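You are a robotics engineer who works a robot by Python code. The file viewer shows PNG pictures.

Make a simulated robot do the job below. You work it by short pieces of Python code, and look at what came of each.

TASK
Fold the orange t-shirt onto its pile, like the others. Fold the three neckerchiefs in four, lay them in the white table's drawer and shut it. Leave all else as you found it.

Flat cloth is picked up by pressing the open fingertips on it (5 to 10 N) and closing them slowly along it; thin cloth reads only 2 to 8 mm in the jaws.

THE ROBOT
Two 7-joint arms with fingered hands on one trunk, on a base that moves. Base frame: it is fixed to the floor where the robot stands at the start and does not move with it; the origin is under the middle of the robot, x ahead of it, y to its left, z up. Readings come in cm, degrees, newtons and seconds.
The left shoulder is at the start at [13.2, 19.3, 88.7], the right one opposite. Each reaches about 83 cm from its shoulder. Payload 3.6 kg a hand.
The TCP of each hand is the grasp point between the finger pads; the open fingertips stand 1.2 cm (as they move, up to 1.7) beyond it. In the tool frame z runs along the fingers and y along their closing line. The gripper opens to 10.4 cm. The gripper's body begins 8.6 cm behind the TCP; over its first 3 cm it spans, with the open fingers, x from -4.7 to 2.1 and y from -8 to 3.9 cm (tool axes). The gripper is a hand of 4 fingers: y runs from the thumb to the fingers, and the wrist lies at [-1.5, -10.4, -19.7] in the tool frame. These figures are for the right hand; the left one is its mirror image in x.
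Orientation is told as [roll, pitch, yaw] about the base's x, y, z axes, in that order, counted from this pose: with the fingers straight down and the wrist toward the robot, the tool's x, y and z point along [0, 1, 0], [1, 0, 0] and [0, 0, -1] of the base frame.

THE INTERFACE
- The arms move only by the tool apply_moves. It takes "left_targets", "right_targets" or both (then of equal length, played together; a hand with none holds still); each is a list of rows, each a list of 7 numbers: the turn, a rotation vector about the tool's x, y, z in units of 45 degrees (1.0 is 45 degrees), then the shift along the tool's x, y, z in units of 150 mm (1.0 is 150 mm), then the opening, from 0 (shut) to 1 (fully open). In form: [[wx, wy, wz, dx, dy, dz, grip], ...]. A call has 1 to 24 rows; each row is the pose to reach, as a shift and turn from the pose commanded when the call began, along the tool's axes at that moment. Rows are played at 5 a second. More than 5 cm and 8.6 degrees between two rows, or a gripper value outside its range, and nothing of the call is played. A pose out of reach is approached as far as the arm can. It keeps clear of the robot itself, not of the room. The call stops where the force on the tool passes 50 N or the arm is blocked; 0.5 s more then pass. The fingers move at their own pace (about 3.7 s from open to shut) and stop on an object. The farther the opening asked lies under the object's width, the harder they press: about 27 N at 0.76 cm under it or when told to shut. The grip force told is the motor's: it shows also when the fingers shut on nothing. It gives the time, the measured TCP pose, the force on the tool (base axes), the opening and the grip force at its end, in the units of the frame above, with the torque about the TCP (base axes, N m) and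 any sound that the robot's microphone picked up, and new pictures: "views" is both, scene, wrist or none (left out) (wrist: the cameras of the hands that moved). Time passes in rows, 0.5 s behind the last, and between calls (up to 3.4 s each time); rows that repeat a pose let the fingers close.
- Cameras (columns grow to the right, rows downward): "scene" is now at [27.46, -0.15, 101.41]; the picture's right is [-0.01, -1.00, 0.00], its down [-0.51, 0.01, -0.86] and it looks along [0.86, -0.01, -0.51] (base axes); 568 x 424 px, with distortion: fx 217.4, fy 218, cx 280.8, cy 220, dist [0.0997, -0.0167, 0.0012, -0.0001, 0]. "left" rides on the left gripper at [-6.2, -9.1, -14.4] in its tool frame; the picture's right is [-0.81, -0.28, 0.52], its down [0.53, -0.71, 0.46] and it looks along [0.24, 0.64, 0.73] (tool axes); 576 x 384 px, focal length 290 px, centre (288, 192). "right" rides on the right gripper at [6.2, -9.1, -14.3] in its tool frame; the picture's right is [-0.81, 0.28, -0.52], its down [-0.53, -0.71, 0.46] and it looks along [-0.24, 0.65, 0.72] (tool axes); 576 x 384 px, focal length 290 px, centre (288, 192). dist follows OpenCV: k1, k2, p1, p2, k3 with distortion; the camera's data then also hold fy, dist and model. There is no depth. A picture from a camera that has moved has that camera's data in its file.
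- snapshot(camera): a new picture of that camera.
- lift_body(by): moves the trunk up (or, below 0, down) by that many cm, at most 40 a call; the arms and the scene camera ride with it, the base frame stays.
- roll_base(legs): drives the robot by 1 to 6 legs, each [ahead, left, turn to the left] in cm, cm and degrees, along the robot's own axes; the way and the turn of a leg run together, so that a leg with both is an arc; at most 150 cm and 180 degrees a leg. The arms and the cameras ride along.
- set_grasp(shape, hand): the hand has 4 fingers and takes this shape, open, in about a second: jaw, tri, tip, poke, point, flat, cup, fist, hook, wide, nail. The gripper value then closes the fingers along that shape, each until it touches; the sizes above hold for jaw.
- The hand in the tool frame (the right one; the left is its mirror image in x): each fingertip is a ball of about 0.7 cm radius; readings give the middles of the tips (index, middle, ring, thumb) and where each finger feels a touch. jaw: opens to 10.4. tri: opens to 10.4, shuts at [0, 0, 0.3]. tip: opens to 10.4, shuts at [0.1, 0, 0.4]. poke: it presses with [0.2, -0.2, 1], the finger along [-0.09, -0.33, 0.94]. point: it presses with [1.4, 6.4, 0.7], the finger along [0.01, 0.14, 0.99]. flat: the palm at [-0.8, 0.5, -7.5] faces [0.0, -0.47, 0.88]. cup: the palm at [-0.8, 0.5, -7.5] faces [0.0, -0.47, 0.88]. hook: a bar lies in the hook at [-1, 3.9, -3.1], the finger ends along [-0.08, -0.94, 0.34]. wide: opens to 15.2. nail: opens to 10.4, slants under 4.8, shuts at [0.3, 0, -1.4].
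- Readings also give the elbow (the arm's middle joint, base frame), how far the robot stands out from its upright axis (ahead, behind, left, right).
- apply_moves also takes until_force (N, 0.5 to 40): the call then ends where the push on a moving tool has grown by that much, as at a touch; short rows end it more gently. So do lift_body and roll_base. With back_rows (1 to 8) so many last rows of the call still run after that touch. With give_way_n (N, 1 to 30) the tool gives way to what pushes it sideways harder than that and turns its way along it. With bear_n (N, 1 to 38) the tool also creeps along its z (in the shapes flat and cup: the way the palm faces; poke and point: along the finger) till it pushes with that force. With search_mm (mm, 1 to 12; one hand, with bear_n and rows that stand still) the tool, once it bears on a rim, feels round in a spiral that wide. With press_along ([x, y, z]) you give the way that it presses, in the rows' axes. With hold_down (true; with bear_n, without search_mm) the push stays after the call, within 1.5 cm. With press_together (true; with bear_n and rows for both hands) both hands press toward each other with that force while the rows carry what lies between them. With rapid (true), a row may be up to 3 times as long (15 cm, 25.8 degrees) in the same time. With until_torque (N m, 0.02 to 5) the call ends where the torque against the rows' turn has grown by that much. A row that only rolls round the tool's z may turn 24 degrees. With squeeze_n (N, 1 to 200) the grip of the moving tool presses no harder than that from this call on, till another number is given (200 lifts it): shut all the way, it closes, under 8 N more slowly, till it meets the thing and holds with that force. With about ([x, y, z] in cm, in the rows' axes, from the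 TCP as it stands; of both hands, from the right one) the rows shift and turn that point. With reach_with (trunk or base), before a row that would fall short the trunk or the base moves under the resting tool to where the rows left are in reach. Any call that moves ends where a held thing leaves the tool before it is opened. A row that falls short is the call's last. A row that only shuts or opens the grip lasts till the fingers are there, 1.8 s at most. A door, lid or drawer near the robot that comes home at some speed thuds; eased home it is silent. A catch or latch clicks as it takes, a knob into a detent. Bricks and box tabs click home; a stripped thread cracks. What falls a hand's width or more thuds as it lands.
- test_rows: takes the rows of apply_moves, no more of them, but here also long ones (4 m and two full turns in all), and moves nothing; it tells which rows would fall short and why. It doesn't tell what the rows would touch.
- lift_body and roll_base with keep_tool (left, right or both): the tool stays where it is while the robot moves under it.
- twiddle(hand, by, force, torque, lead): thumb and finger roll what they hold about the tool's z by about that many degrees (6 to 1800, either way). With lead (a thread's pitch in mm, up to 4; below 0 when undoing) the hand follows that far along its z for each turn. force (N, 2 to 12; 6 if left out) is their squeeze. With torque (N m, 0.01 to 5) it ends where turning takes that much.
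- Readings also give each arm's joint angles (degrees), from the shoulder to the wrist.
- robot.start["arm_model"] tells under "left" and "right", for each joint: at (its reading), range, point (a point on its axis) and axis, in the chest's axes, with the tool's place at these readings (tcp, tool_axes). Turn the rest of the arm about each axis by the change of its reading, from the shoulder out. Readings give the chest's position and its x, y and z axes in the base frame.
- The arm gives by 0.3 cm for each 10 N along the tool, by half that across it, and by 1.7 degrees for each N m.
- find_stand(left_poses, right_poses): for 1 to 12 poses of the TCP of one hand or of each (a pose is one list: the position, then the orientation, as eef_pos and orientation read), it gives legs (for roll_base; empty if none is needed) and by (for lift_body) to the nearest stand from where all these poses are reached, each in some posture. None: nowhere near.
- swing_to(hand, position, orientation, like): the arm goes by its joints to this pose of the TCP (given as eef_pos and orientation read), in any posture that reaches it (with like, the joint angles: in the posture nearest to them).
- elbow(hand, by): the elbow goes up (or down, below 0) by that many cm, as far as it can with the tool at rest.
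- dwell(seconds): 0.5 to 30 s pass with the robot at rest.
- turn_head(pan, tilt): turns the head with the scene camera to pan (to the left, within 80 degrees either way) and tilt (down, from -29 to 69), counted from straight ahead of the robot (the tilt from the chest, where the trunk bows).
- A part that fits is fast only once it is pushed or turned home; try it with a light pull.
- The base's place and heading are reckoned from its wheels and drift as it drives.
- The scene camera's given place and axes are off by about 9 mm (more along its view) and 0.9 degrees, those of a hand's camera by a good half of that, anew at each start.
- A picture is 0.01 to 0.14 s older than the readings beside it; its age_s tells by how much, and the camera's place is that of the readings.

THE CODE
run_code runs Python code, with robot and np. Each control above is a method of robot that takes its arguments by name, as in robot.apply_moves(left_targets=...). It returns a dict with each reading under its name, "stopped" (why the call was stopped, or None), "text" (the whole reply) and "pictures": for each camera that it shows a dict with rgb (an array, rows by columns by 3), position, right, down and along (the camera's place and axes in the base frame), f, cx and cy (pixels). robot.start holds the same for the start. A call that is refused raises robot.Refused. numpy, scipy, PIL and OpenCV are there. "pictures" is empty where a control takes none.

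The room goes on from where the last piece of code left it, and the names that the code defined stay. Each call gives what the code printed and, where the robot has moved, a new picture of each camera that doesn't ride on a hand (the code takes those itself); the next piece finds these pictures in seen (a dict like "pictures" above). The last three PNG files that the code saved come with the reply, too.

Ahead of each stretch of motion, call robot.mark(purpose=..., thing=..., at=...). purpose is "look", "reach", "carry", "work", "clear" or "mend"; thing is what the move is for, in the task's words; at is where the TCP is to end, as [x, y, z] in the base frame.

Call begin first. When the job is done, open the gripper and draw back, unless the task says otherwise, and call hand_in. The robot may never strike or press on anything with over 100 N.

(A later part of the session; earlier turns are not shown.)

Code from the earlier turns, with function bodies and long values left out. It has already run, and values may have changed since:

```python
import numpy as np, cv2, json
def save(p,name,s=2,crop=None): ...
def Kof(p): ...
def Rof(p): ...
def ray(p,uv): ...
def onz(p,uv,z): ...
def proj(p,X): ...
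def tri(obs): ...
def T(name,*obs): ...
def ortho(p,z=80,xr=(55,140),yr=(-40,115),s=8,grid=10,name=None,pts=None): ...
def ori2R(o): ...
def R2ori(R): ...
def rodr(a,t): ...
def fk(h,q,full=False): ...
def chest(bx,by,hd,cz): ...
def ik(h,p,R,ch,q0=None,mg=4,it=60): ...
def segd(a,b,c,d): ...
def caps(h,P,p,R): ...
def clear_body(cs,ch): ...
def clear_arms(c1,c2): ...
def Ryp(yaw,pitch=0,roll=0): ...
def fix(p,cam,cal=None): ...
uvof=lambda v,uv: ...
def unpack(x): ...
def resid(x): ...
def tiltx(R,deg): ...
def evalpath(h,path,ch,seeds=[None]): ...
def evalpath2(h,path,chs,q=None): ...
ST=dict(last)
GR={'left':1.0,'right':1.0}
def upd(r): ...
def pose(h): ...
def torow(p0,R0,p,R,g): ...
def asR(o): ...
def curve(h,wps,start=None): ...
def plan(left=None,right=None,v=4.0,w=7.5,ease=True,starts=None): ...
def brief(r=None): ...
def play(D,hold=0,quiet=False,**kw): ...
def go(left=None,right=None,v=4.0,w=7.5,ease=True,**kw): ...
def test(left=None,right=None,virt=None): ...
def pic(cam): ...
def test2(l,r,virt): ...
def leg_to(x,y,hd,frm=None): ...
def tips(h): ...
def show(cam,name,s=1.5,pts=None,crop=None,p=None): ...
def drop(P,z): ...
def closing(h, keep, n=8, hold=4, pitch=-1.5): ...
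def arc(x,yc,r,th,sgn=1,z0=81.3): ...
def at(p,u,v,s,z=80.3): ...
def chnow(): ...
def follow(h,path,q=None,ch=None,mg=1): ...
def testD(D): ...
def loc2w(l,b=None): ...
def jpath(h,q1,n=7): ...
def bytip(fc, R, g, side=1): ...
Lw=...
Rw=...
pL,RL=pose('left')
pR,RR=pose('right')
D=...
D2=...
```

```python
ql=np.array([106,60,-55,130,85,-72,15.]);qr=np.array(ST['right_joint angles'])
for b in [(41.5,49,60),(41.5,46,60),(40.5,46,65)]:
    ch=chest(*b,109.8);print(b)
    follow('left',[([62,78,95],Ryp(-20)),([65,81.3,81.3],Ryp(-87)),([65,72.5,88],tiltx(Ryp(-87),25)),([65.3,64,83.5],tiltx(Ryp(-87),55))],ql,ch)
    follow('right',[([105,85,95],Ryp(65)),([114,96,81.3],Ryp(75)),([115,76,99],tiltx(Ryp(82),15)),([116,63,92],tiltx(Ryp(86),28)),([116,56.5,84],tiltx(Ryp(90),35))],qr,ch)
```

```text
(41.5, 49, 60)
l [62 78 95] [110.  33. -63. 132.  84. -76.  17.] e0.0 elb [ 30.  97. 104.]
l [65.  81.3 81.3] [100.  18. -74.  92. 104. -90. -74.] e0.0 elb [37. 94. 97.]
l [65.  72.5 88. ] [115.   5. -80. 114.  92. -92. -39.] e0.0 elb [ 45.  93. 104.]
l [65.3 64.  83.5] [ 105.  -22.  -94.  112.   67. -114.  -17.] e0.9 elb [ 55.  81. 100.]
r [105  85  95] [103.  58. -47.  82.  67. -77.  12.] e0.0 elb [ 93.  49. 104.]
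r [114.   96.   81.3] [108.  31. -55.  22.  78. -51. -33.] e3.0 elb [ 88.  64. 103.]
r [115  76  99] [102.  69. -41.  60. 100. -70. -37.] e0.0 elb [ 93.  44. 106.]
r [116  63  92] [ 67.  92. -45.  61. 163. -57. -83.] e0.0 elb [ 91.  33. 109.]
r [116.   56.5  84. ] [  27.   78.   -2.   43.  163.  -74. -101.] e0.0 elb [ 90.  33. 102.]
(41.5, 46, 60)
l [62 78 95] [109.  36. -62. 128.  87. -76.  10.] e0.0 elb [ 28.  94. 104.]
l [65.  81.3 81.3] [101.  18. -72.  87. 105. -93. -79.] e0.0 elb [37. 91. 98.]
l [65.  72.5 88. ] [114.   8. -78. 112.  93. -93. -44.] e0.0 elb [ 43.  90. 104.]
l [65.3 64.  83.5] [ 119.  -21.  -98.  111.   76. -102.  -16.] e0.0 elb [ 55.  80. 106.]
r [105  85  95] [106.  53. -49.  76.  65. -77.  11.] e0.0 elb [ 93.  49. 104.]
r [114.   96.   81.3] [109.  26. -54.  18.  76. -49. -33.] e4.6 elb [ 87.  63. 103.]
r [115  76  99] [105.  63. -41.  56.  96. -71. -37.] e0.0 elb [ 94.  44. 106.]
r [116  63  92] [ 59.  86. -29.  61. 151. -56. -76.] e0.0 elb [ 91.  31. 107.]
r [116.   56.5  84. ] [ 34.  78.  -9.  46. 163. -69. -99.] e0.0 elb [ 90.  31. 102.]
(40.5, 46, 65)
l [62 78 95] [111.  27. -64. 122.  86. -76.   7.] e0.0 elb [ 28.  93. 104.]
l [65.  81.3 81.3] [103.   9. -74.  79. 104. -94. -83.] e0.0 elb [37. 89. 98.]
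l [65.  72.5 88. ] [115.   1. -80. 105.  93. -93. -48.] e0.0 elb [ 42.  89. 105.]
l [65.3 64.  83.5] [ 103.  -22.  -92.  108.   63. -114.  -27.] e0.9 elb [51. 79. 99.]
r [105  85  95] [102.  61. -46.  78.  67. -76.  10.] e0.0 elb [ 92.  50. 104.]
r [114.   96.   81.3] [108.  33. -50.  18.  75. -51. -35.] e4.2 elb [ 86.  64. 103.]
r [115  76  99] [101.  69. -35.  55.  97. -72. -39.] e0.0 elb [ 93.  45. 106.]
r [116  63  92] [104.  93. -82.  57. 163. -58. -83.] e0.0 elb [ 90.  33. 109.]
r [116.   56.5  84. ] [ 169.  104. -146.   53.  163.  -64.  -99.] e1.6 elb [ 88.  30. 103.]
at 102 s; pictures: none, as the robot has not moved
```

```python
for yaw in [60,70,80]: follow('right',[([105,85,95],Ryp(65)),([114,96,81.3],Ryp(yaw))],qr,chest(42,53.5,60,109.8))
robot.mark(purpose='reach',thing='orange t-shirt: left sleeve tip and hem corner',at=[114,96,81.3])
print(leg_to(42,53.5,60))
r=upd(robot.roll_base(legs=[leg_to(42,53.5,60)]));brief(r)
upd(robot.turn_head(pan=-25,tilt=45))
S7=pic('scene');R7=pic('right');ortho(S7,80.3,xr=(58,138),yr=(30,110),s=10,grid=5,name='b.png');ortho(R7,80.3,xr=(58,138),yr=(30,110),s=10,grid=5,name='c.png');
```

```text
r [105  85  95] [ 98.  67. -45.  91.  72. -76.  13.] e0.0 elb [ 94.  49. 105.]
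r [114.   96.   81.3] [104.  35. -49.  32.  64. -55. -11.] e0.0 elb [ 90.  65. 102.]
r [105  85  95] [ 98.  67. -45.  91.  72. -76.  13.] e0.0 elb [ 94.  49. 105.]
r [114.   96.   81.3] [111.  29. -47.  11.  73. -55. -38.] e0.1 elb [ 88.  69. 105.]
r [105  85  95] [ 98.  67. -45.  91.  72. -76.  13.] e0.0 elb [ 94.  49. 105.]
r [114.   96.   81.3] [111.  30. -46.  11.  78. -58. -50.] e1.1 elb [ 89.  69. 105.]
[-0.5441398092702731, -30.919233162312622, 119.99999999999999]
t 107.8 stop: None base [42.28, 52.91, 59.5] chest [45.67, 58.87, 109.8]
  l [36.01, 110.74, 101.1] [-0.5, -15.2, 34.9] F [0.3, -0.5, 0.4] w 3.0 0.0 q [68.1, 110.0, -29.8, 119.8, 116.1, -35.8, -10.5]
  r [83.03, 84.57, 100.03] [-0.1, -14.7, 79.7] F [-0.1, 0.2, -0.3] w 2.97 0.0 q [96.3, 71.7, -41.2, 136.6, 66.7, -72.5, 42.0]
   > cut short: leg 1
at 109 s; pictures: scene, b.png, c.png
```

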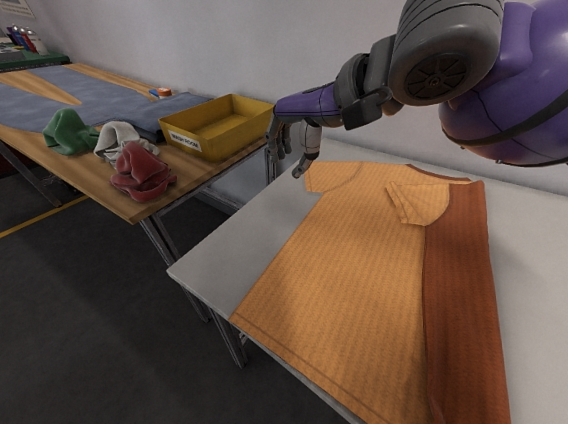

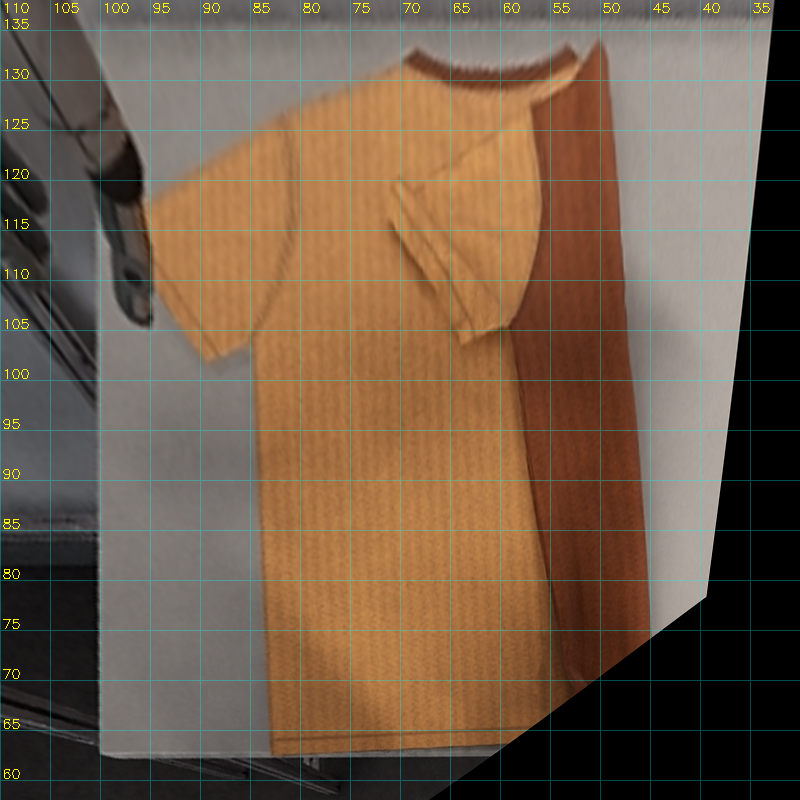

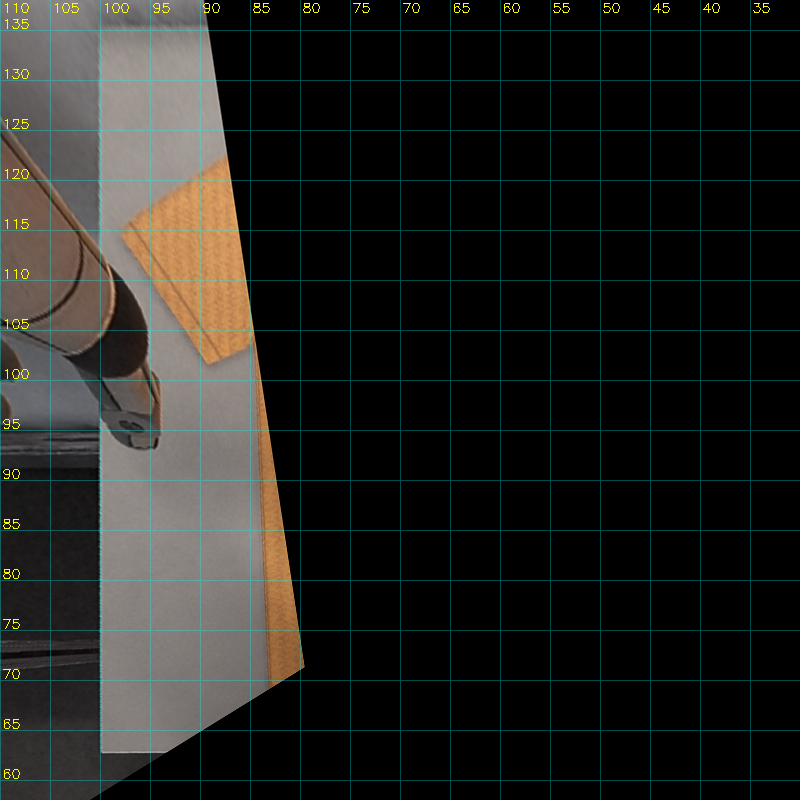

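```python
Lw=[([55,90,96],Ryp(-25,-6),0.32),([64.6,80.4,85],Ryp(-87,-2),0.32)]
Rw=[([104,90,94],Ryp(68,-6),0.36),([114.4,93.9,85],Ryp(62,-2),0.36)]
D=plan(Lw,Rw);follow('left',D['left'][::4])
if testD(D):
    r=play(D);print(tips('left'),tips('right'))
    R7=show('right','right.png',4,drop(tips('right'),80.3),crop=(180,150,400,330));S7=show('scene','a.png',7,drop(tips('left'),80.3),crop=(190,250,320,370))
```

```text
l [ 37.33 109.28 100.97] [ 68. 109. -28. 122. 116. -37. -11.] e0.0 elb [  3.  83. 117.]
l [47.39 98.16 98.99] [ 74.  74. -17. 132. 100. -69.  -4.] e0.0 elb [  9.  92. 103.]
l [55.07 89.93 95.96] [ 88.  48. -34. 130.  99. -84. -12.] e0.0 elb [21. 98. 98.]
l [60.57 84.27 91.65] [ 91.  30. -47. 120.  99. -90. -32.] e0.0 elb [31. 98. 95.]
l [64.31 80.64 85.81] [ 91.  16. -59. 105.  99. -97. -57.] e0.0 elb [38. 96. 94.]
['every row is in reach']
t 113.6 stop: None base [42.28, 52.91, 59.5] chest [45.68, 58.85, 109.78]
  l [64.56, 80.37, 84.95] [-0.2, -2.2, -87.3] F [-0.1, 0.1, 0.1] w 3.11 0.1 q [90.5, 13.8, -59.2, 103.1, 98.7, -99.8, -61.0]
  r [114.38, 93.9, 85.02] [-0.1, -2.0, 62.2] F [0.1, 0.2, -0.3] w 3.6 0.1 q [103.5, 41.8, -49.0, 44.2, 65.6, -58.8, -9.0]
   > left joints allow a turn about the tool's z of: [130.0, -200.0]
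   > right joints allow a turn about the tool's z of: [70.0, -10.0]
[[64.05 77.93 84.57]
 [65.75 78.   84.67]
 [67.46 78.07 85.04]
 [64.52 82.76 84.63]] [[115.03  96.41  84.73]
 [116.48  95.59  84.66]
 [118.13  94.99  85.12]
 [113.28  91.66  84.6 ]]
at 114 s; pictures: scene, right.png, a.png
```

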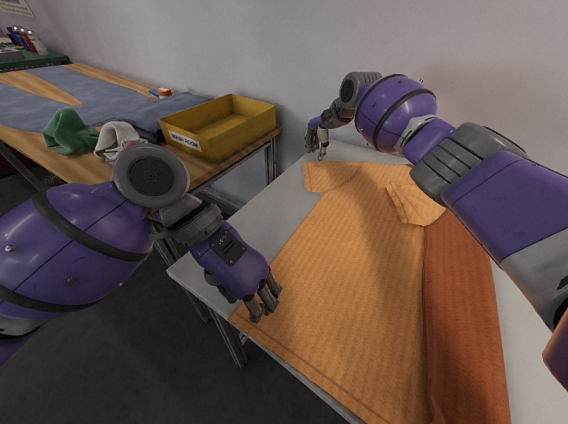

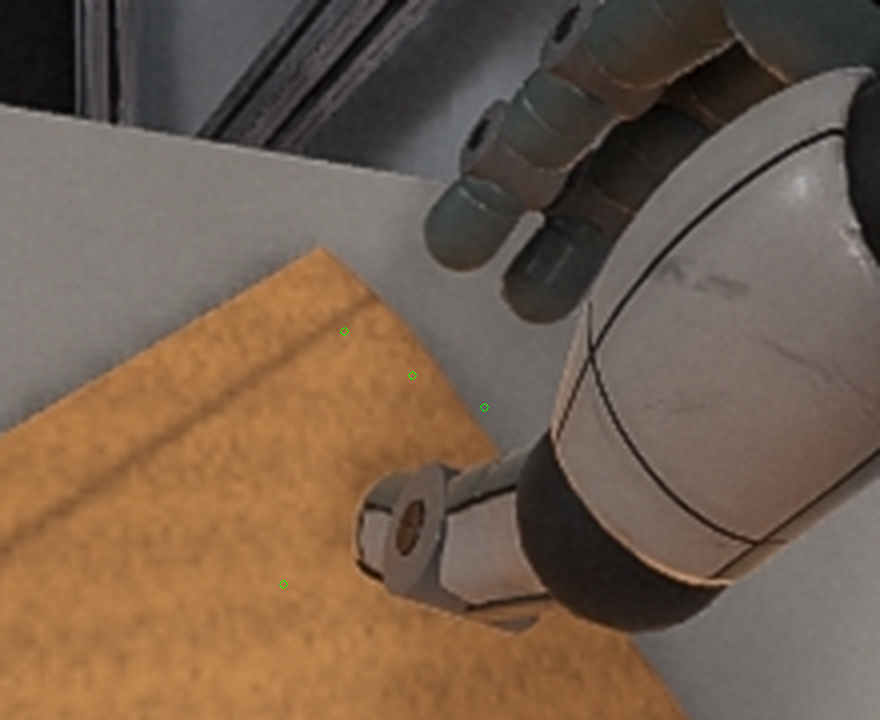

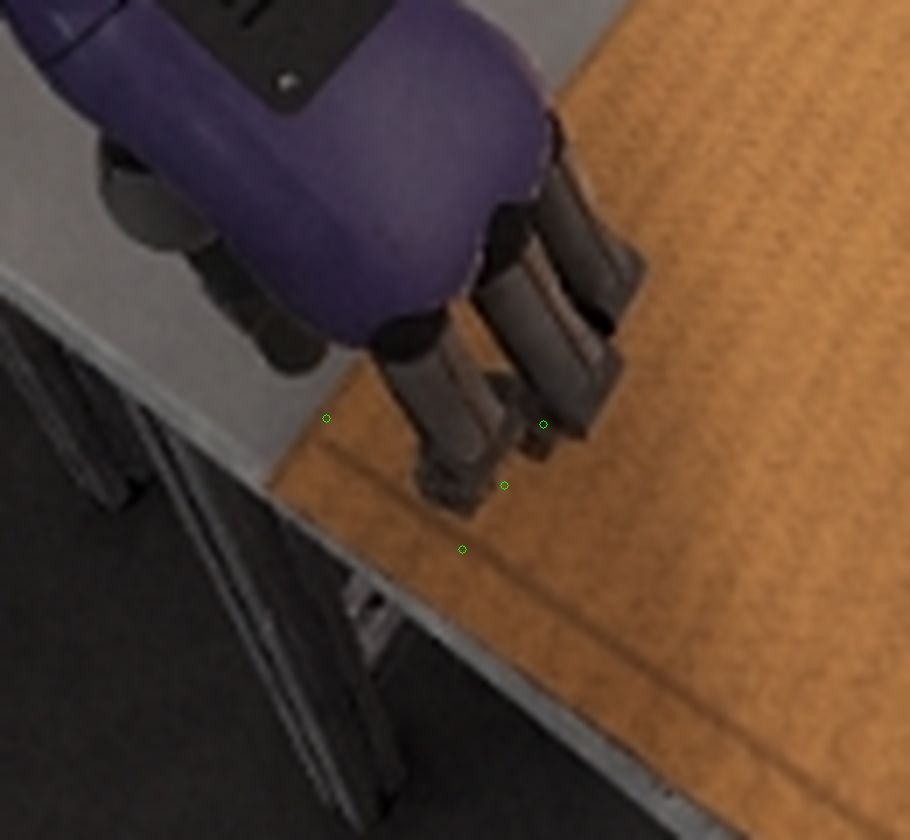

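```python
def pinch(tg,keep,n=9,hold=4,bear=6,squeeze=15,zt=81.8,settle=4):
    # tg: hand -> (xy, R, opening)
    W={h:[([*t[0][:2],zt if len(t[0])==2 else t[0][2]],t[1],t[2])] for h,t in tg.items()}
    r=go(W.get('left'),W.get('right'),v=1.6,quiet=True)
    if r['stopped']: brief(r);return r
    r=play({h:[(np.array(w[0][0],float),w[0][1],w[0][2])]*settle for h,w in W.items()},bear_n=bear,quiet=True)
    for h in tg: print(h,'touch z',ST[h+'_eef_pos'],ST[h+'_force'],ST[h+'_ft_torque'])
    r=play({h:closing(h,keep[h],n=n,hold=hold,pitch=0) for h in tg},bear_n=bear,squeeze_n=squeeze)
    for h in tg: print(h,r[h+'_fingertips'])
    return r
r=pinch({'left':([64.6,80.35],Ryp(-87,-1.5),0.32),'right':([114.3,94.4],Ryp(62,-1.5),0.36)},{'left':0.7,'right':-0.7})
R7=show('right','right.png',4,crop=(180,150,400,330));S7=show('scene','a.png',7,crop=(190,250,320,370))
```

```text
left touch z [64.62, 80.27, 81.34] [0.5, 0.2, 6.9] [0.12, 0.02, -0.02]
right touch z [114.3, 94.41, 81.28] [0.5, -0.4, 5.4] [-0.09, 0.05, 0.01]
t 119.0 stop: None base [42.29, 52.91, 59.5] chest [45.62, 58.8, 109.78]
  l [64.71, 79.15, 81.25] [0.0, -1.6, -86.8] F [1.0, 1.0, 6.6] w 0.9 14.9 q [86.7, 13.9, -62.1, 103.4, 93.7, -96.9, -62.8]
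  r [113.78, 93.35, 81.15] [0.1, -2.1, 62.2] F [0.7, -0.3, 7.3] w 0.49 15.2 q [98.2, 42.3, -47.9, 46.0, 65.3, -55.0, -8.3]
   > left_mean force: [0.29, 1.07, 6.61]
   > right_mean force: [0.36, 0.91, 7.05]
   > left joints allow a turn about the tool's z of: [140.0, -130.0]
   > right joints allow a turn about the tool's z of: [80.0, -10.0]
left [[-0.63, 1.0, 0.29], [1.09, 0.98, 0.24], [2.78, 0.64, 0.17], [-0.17, -0.37, 0.0]]
right [[0.66, 0.91, 0.42], [-1.12, 0.77, 0.27], [-2.81, 0.45, 0.09], [0.13, -0.32, 0.05]]
at 119 s; pictures: scene, right.png, a.png
```

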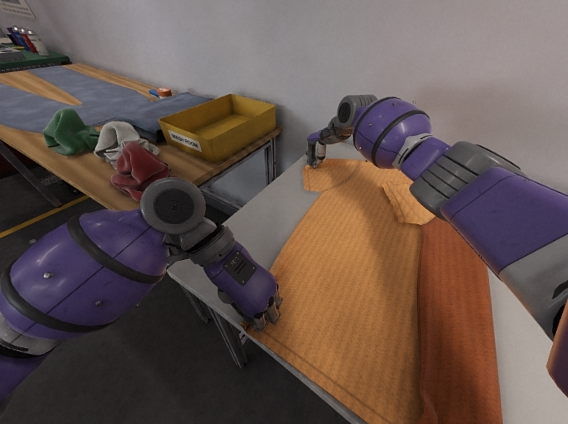

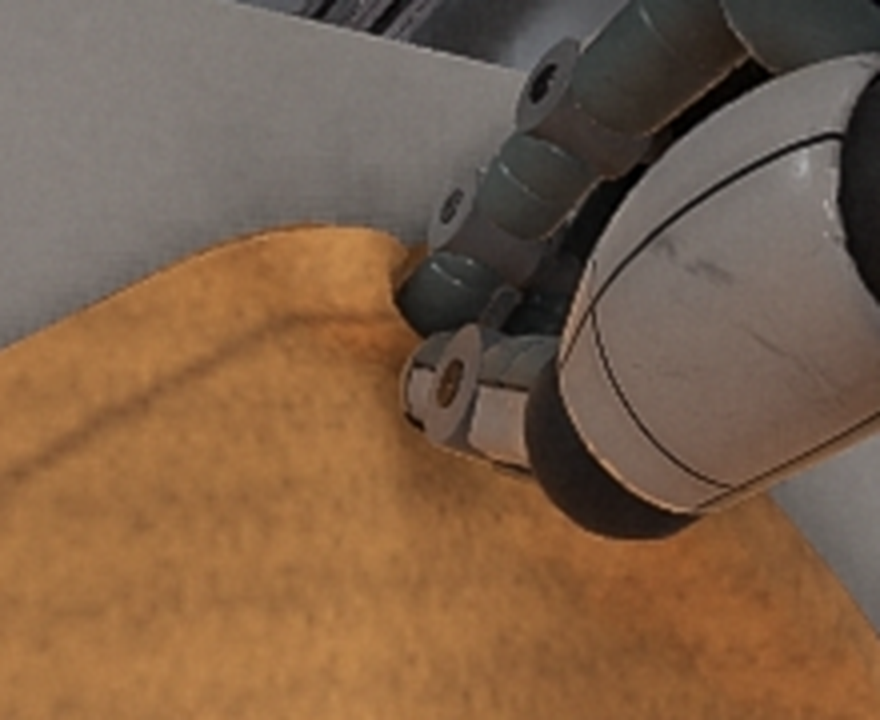

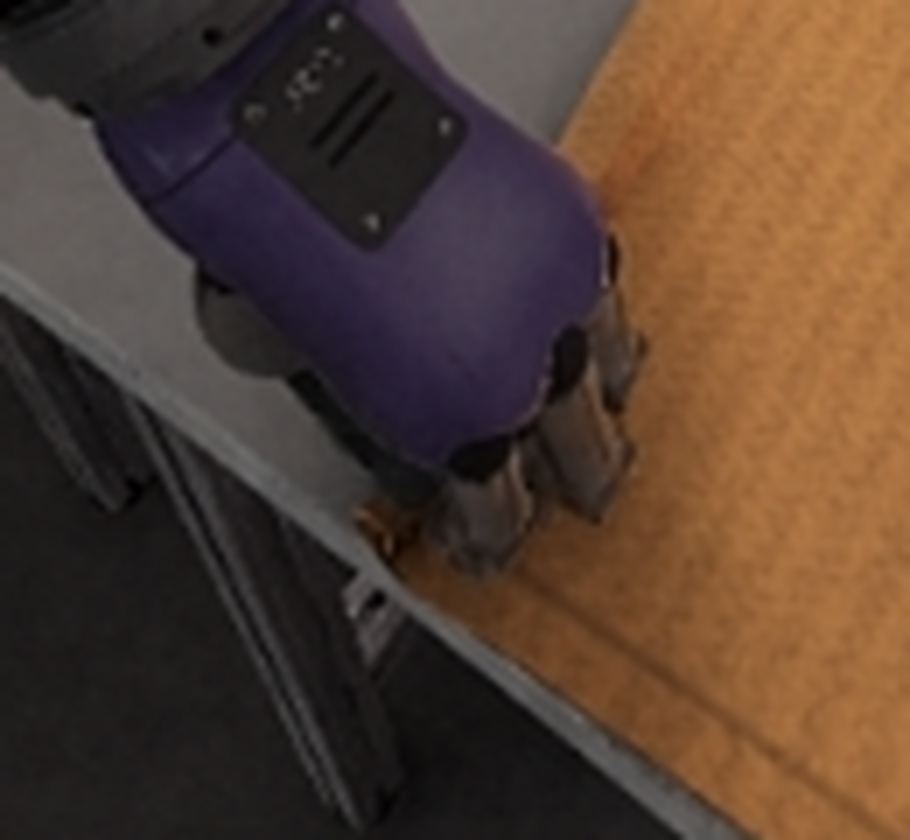

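```python
robot.mark(purpose='work',thing='orange t-shirt: fold left side over',at=[116,56.5,84])
r=go([([64.7,78.9,83.2],Ryp(-87))],[([113.8,92.9,85],Ryp(62))],v=1.2);print(r['left_fingertips'],r['right_fingertips'])
R7=show('right','right.png',4,crop=(180,150,400,330));S7=pic('scene');ortho(S7,80.5,xr=(58,138),yr=(30,110),s=10,grid=5,name='b.png');
```

```text
t 120.5 stop: None base [42.29, 52.91, 59.5] chest [45.72, 58.85, 109.78]
  l [64.72, 78.93, 82.96] [-0.2, 0.2, -86.8] F [0.3, -0.1, 0.0] w 0.9 15.2 q [88.7, 13.0, -61.7, 105.3, 94.1, -98.1, -59.3]
  r [113.76, 92.83, 84.55] [-0.3, 0.7, 61.8] F [-0.4, -0.6, -0.4] w 0.45 15.1 q [102.5, 42.7, -48.3, 46.8, 63.8, -62.0, -6.7]
   > left joints allow a turn about the tool's z of: [140.0, -120.0]
   > right joints allow a turn about the tool's z of: [80.0, -20.0]
[[-0.63, 1.0, 0.29], [1.09, 0.98, 0.24], [2.8, 0.67, 0.03], [-0.24, -0.32, 0.01]] [[0.73, 0.77, 0.43], [-1.12, 0.77, 0.27], [-2.84, 0.36, 0.1], [0.12, -0.31, -0.03]]
at 121 s; pictures: scene, right.png, b.png
```

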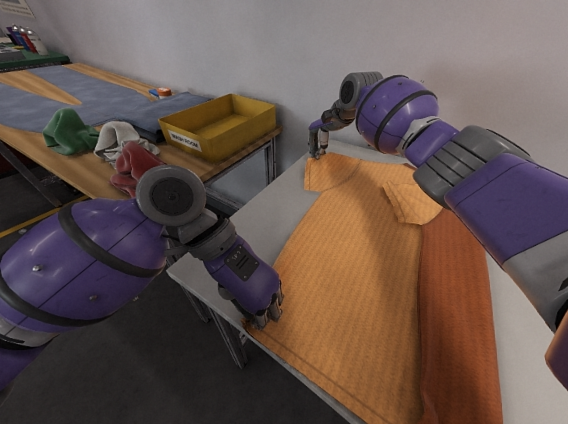

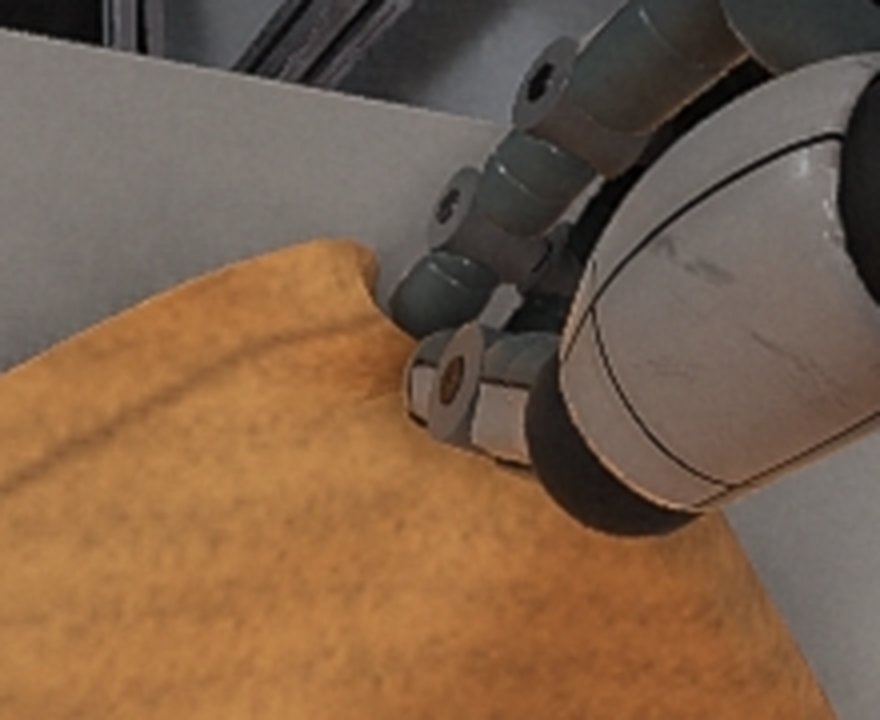

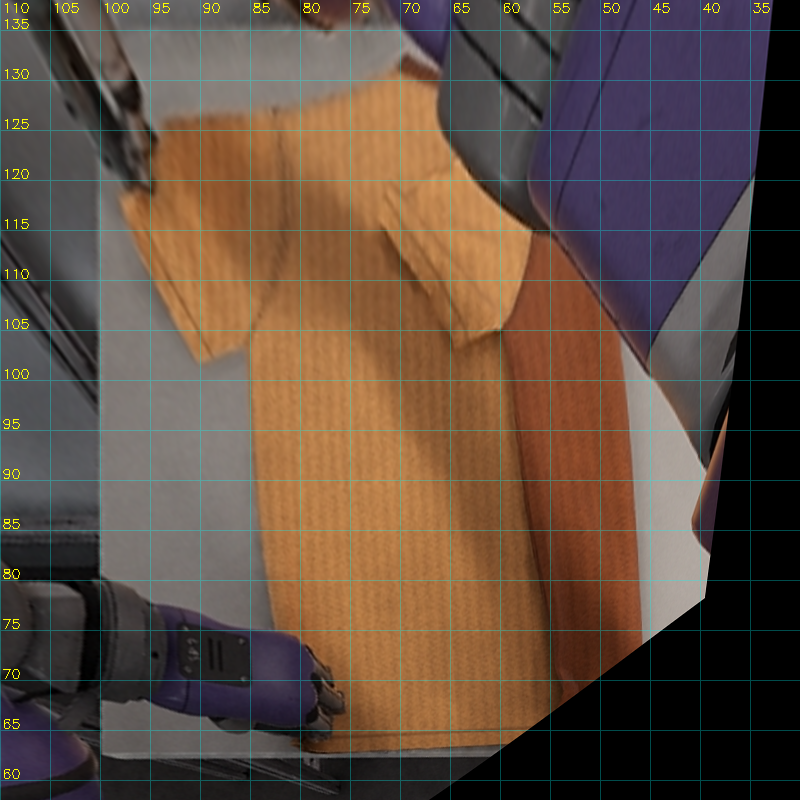

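```python
Lw=[(arc(64.8,72.3,7,35,-1),tiltx(Ryp(-87),5)),(arc(65,72.3,6.9,62,-1),tiltx(Ryp(-87),14))]
Rw=[(arc(115,75.7,18.3,35,-1),tiltx(Ryp(66),2)),(arc(116.5,75.7,17.6,68,-1),tiltx(Ryp(72),8))]
D=plan(Lw,Rw,v=2.8)
if testD(D):
    r=play(D)
    if not r['stopped']:
        b=ST['robot x, y, heading'];r=upd(robot.roll_base(legs=[leg_to(b[0]-0.3,b[1]-7.5,b[2])]));brief(r)
    S7=show('scene','a.png',2.2);R7=show('right','right.png',1.5)
```

```text
['every row is in reach']
t 122.6 stop: None base [42.29, 52.91, 59.5] chest [45.7, 58.84, 109.83]
  l [64.91, 75.51, 87.39] [1.1, 13.7, -87.1] F [-0.1, -0.2, 0.3] w 0.9 15.2 q [102.8, 8.1, -70.8, 114.4, 93.0, -95.1, -42.9]
  r [116.55, 82.25, 97.63] [2.7, -7.7, 71.9] F [-0.5, 0.1, -0.5] w 0.45 14.7 q [103.9, 60.4, -36.6, 57.8, 81.3, -74.0, -23.7]
   > left joints allow a turn about the tool's z of: [110.0, -150.0]
   > right joints allow a turn about the tool's z of: [120.0, -20.0]
t 124.2 stop: None base [42.06, 45.84, 59.5] chest [45.43, 51.39, 109.82]
  l [64.69, 68.07, 87.37] [0.8, 13.9, -87.2] F [0.0, -0.3, 0.3] w 0.9 15.0 q [103.0, 7.8, -70.9, 114.1, 93.0, -95.3, -42.9]
  r [116.28, 74.84, 97.62] [2.7, -7.6, 71.8] F [-0.6, 0.1, -0.6] w 0.45 15.0 q [104.0, 60.3, -36.7, 57.6, 81.2, -74.1, -23.6]
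at 125 s; pictures: scene, a.png, right.png
```

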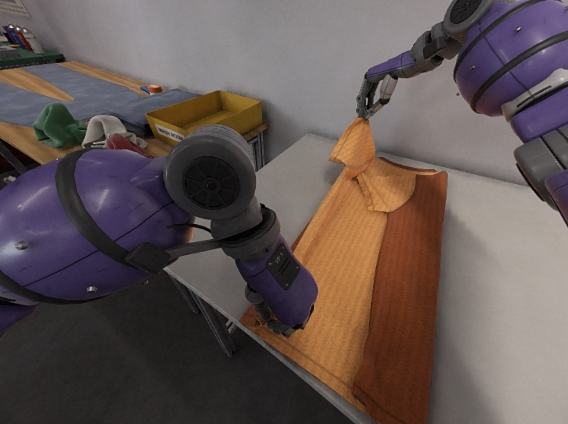

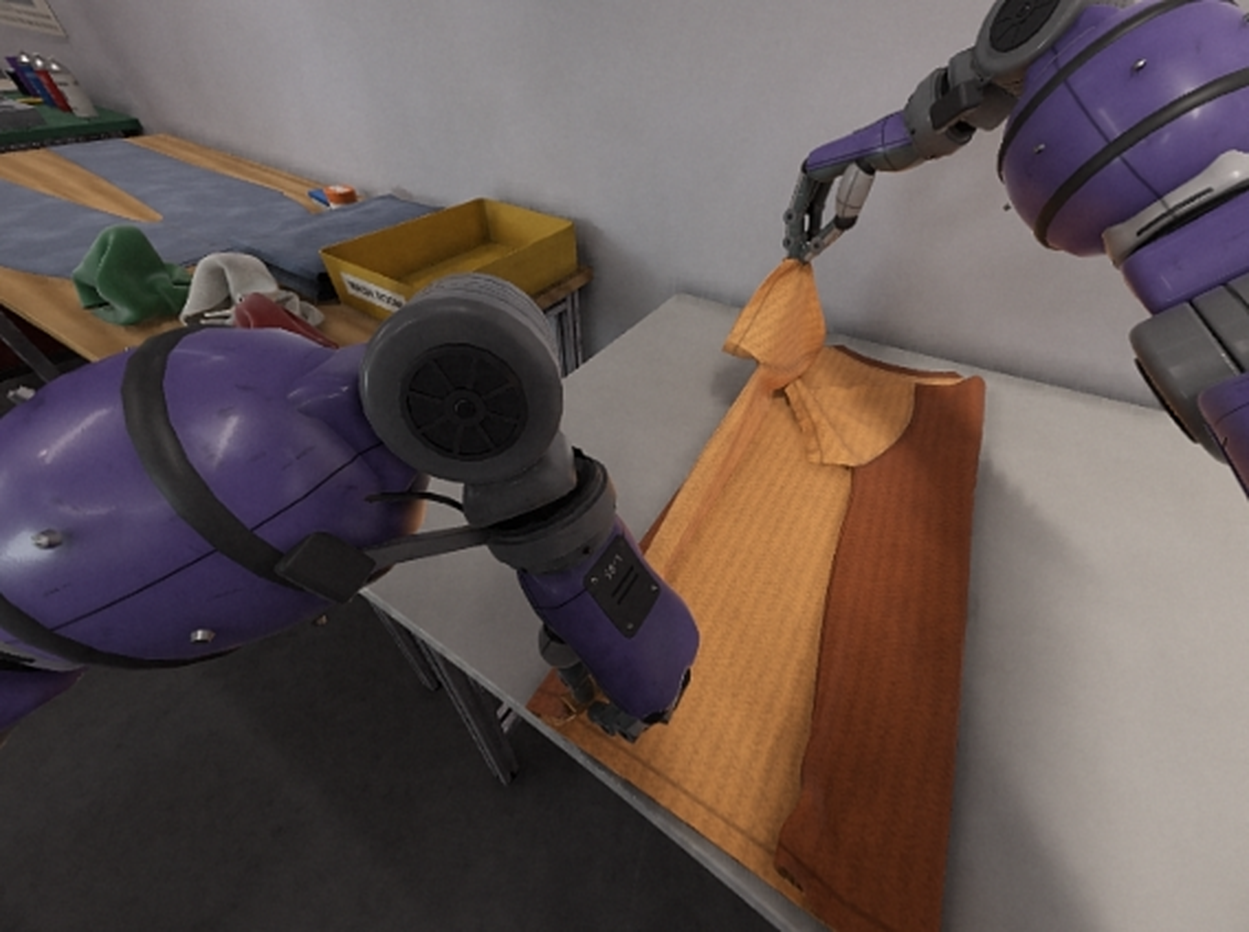

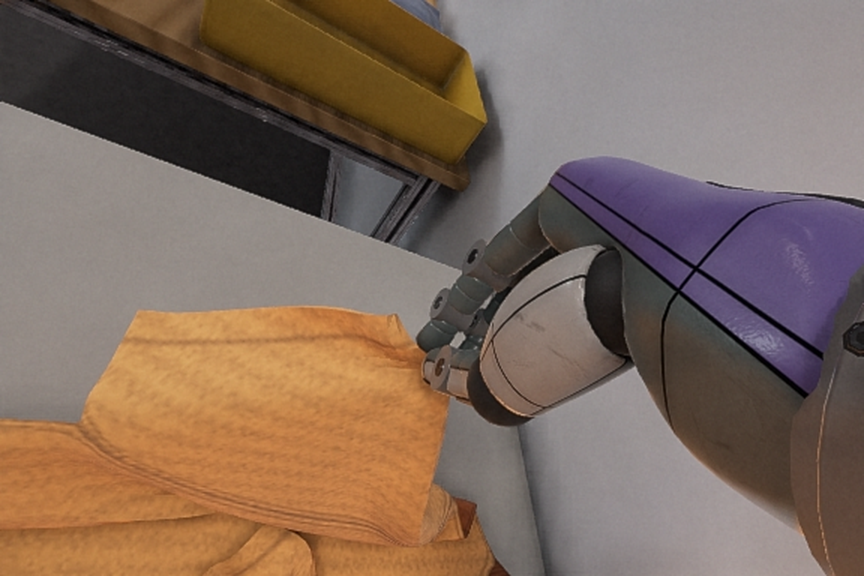

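```python
Lw=[([65.2,66.6,86.0],tiltx(Ryp(-87),32)),([65.5,65.7,84.8],tiltx(Ryp(-87),46)),([65.5,65.2,83.8],tiltx(Ryp(-87),54))]
Rw=[([117.5,65.5,95],tiltx(Ryp(84),15)),([118,59.5,89.5],tiltx(Ryp(92),20)),([118.3,57,84.5],tiltx(Ryp(95),22))]
D=plan(Lw,Rw,v=3.2);follow('left',D['left'][::2]);follow('right',D['right'][::2]);testD(D)
```

```text
l [64.77 67.84 87.18] [104.   7. -72. 115.  91. -96. -41.] e0.0 elb [44. 89. 99.]
l [65.08 66.94 86.37] [107.   1. -78. 116.  85. -98. -34.] e0.0 elb [ 47.  88. 101.]
l [65.37 66.18 85.5 ] [ 111.   -5.  -85.  116.   79. -102.  -27.] e0.0 elb [ 50.  86. 102.]
l [65.5  65.58 84.6 ] [ 113.  -12.  -91.  115.   75. -105.  -22.] e0.0 elb [ 53.  83. 103.]
l [65.5 65.2 83.8] [ 113.  -16.  -95.  114.   73. -107.  -19.] e0.0 elb [ 54.  82. 103.]
r [116.49  73.38  97.5 ] [102.  63. -35.  59.  84. -74. -27.] e0.0 elb [ 94.  43. 105.]
r [117.26  67.72  95.97] [ 91.  70. -29.  59.  99. -73. -42.] e0.0 elb [ 94.  38. 105.]
r [117.74  62.64  93.04] [ 77.  76. -23.  55. 115. -72. -60.] e0.0 elb [ 93.  35. 104.]
r [118.07  58.86  88.52] [ 67.  76. -19.  47. 126. -75. -78.] e0.0 elb [ 92.  34. 103.]
r [118.3  57.   84.5] [ 66.  72. -18.  37. 127. -78. -88.] e0.0 elb [ 92.  35. 101.]
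['every row is in reach']
at 126 s; pictures: scene
```

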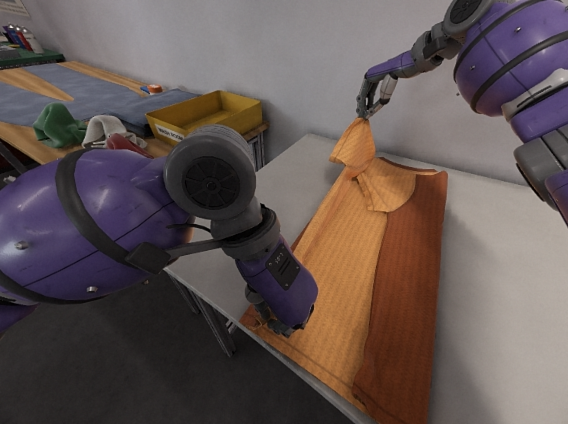

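```python
r=play(D)
S7=show('scene','a.png',2);R7=show('right','right.png',1.5);L7=show('left','left.png',1.5)
```

```text
t 127.9 stop: None base [42.06, 45.81, 59.5] chest [45.42, 51.34, 109.79]
  l [65.52, 65.17, 83.83] [4.3, 54.2, -84.6] F [-0.6, -0.8, 0.9] w 0.9 15.1 q [118.5, -16.7, -97.1, 113.5, 76.0, -102.5, -17.1]
  r [118.26, 57.0, 84.43] [-2.1, -22.0, 95.5] F [0.2, 0.6, -0.1] w 0.36 14.9 q [65.6, 71.3, -15.9, 37.4, 125.3, -79.0, -88.1]
   > left joints allow a turn about the tool's z of: [30.0, -50.0]
   > right joints allow a turn about the tool's z of: [0.0, 0.0]
at 128 s; pictures: scene, a.png, right.png, left.png
```

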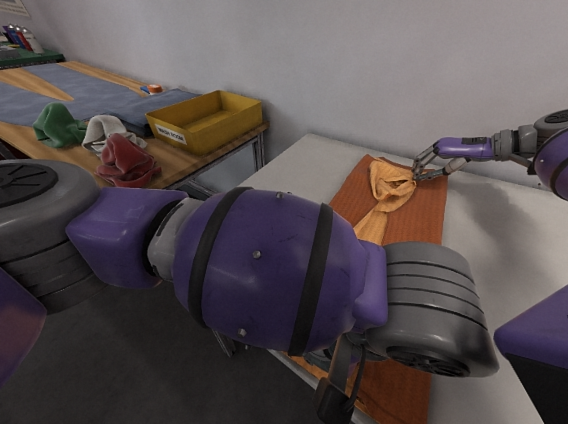

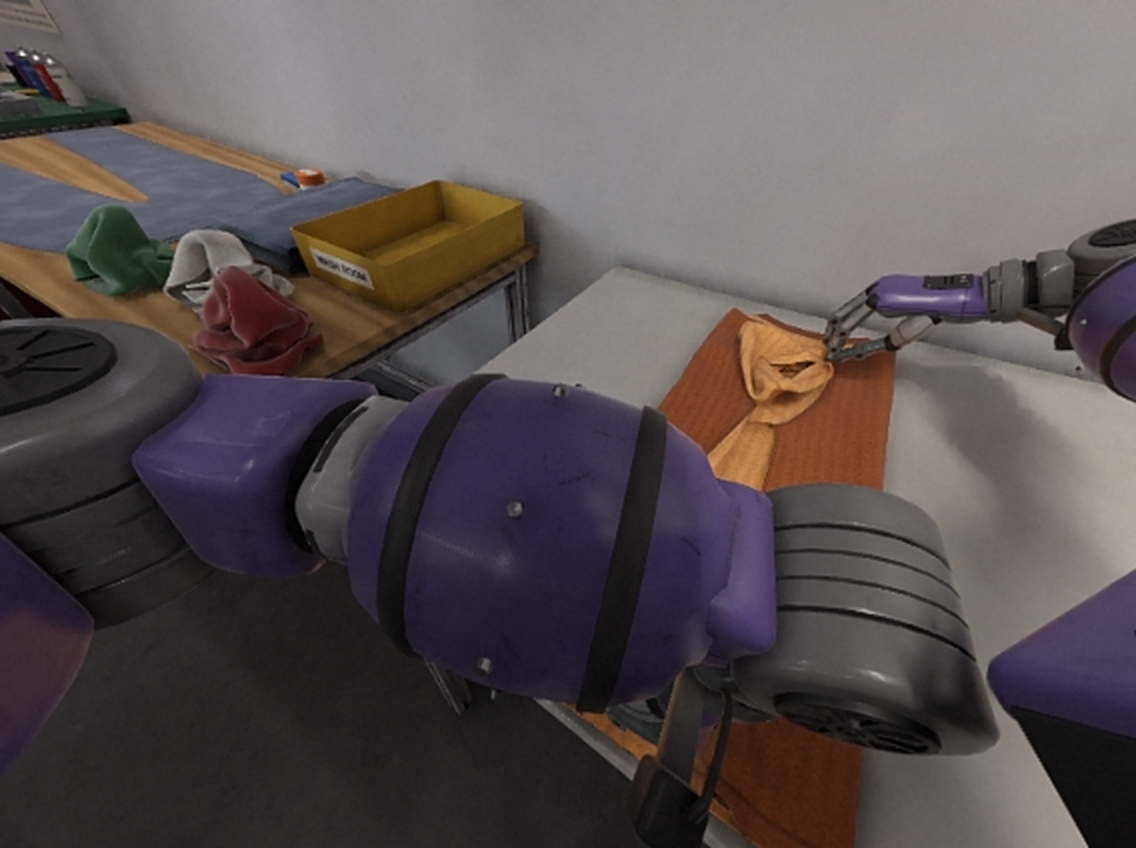

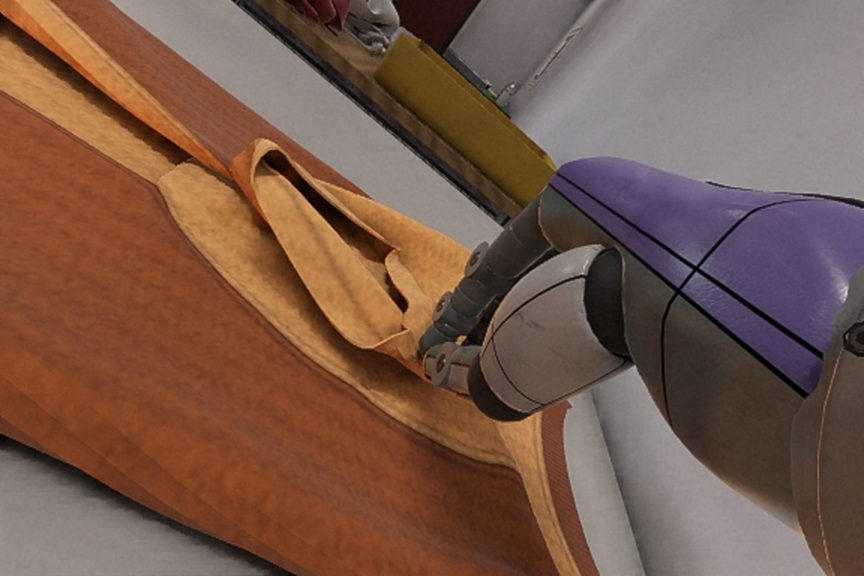

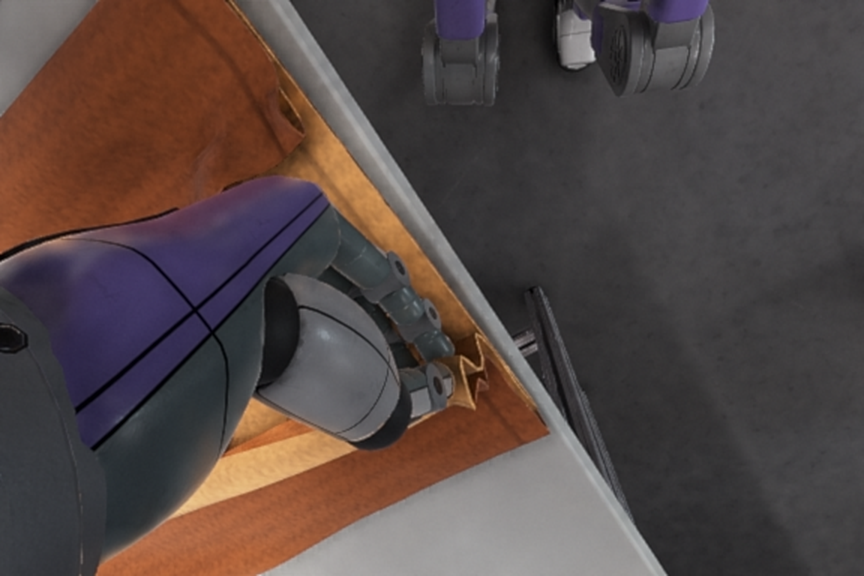

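```python
print(at(L7,550,432,1.5,80.5),at(L7,380,510,1.5,80.5),at(L7,270,572,1.5,80.5),'| scene',at(S7,735,308,2,80.6),at(S7,700,348,2,80.6),at(S7,658,408,2,80.6),'| right crease',at(S7,895,355,2,80.6),at(S7,884,480,2,80.6),at(S7,860,760,2,80.6),at(S7,855,845,2,80.6))
```

```text
[63.29 72.23 80.5 ] [74.22 72.5  80.5 ] [83.81 73.51 80.5 ] | scene [131.21  74.29  80.6 ] [116.23  74.57  80.6 ] [99.5  73.75 80.6 ] | right crease [129.69  50.27  80.6 ] [102.24  47.88  80.6 ] [72.79 46.02 80.6 ] [67.87 45.71 80.6 ]
at 128 s; pictures: none, as the robot has not moved
```

```python
robot.mark(purpose='clear',thing='orange t-shirt: let go of the left flap',at=[66,73,88])
pL,RL=pose('left');pR,RR=pose('right')
D={'left':[(pL+[0,-y,z],tiltx(RL,-t),g) for y,z,g,t in [(0,0,.12,0),(0.3,0,.2,1),(1,0,.25,3),(2,0.2,.25,7),(2.8,1,.25,12)]],'right':[(pR+[0,-y,z],RR,g) for y,z,g in [(0,0,.1),(0.3,0,.2),(1,0.2,.25),(2,0.6,.3),(2.8,1.5,.3)]]}
GR['left']=0.25;GR['right']=0.3
D2=plan([([65.5,65,88],tiltx(Ryp(-78),25),.25),([66,75,88],Ryp(-52),.25)],[([117,54.5,89],Ryp(88,-15),.3),([113,57,93],Ryp(75,-8),.3)],starts={h:D[h][-1][:2] for h in D})
for h in D: D[h]+=D2[h]
if testD(D):
    r=play(D);S7=pic('scene');ortho(S7,81,xr=(58,138),yr=(35,90),s=12,grid=5,name='b.png');R7=show('right','right.png',1.5);L7=show('left','left.png',1.5)
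```

```text
['every row is in reach']
t 132.4 stop: None base [42.06, 45.81, 59.5] chest [45.44, 51.31, 109.82]
  l [66.03, 74.96, 87.93] [-0.2, -0.4, -52.1] F [-0.1, -0.4, 0.2] w 2.38 0.1 q [104.1, 26.4, -70.3, 113.2, 96.2, -73.6, -29.5]
  r [113.06, 57.02, 93.08] [0.1, -8.3, 75.0] F [-0.1, 0.2, -0.5] w 2.79 0.1 q [48.5, 111.2, -37.1, 84.7, 152.3, -39.4, -57.3]
   > left joints allow a turn about the tool's z of: [160.0, -170.0]
   > right joints allow a turn about the tool's z of: [50.0, -20.0]
at 132 s; pictures: scene, b.png, right.png, left.png
```

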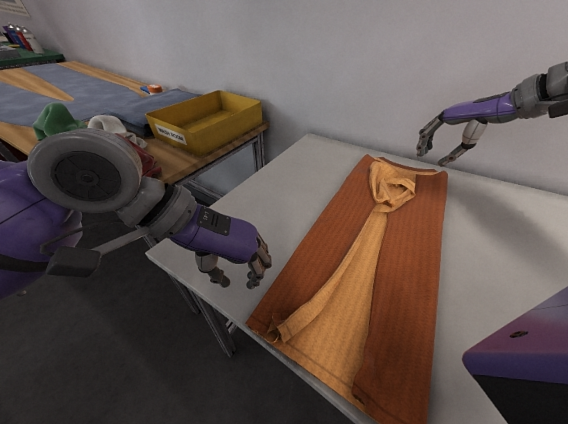

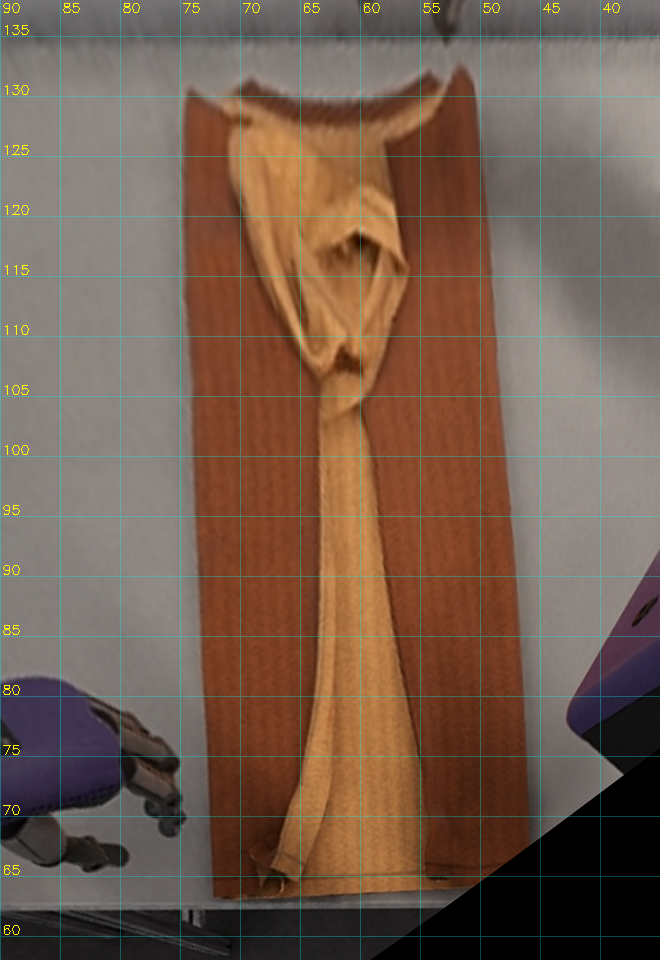

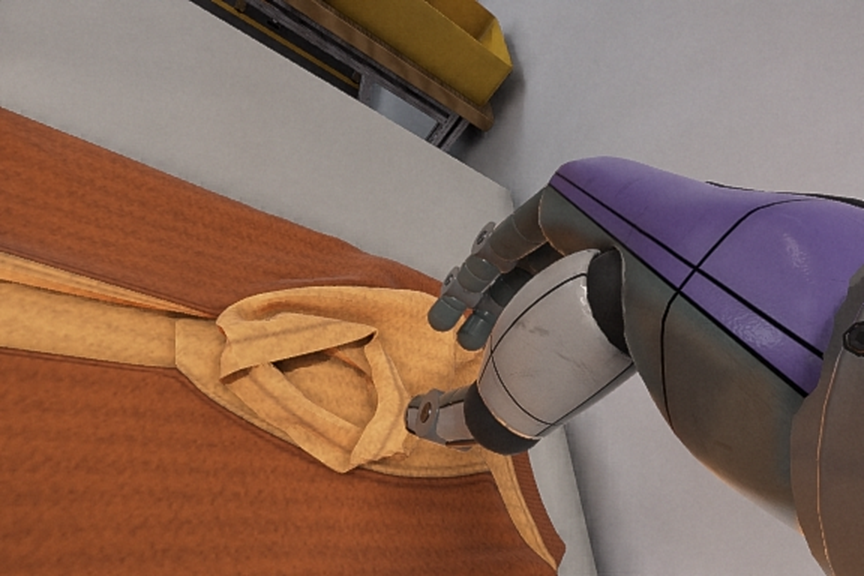

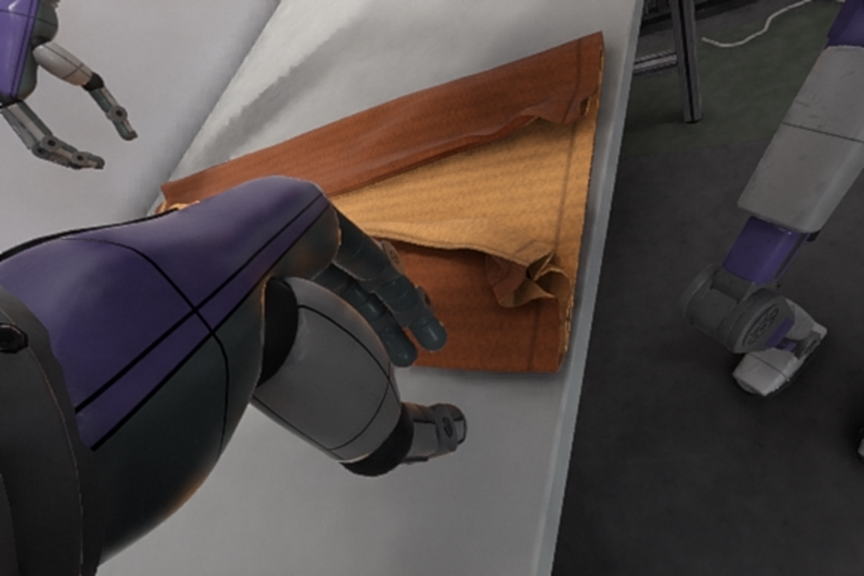

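```python
show('left','left.png',9,crop=(300,140,400,230),p=L7);show('scene','a.png',12,crop=(245,295,320,360),p=S7);show('right','right.png',6,crop=(130,170,310,330),p=R7)
```

```text
at 132 s; pictures: left.png, a.png, right.png
```

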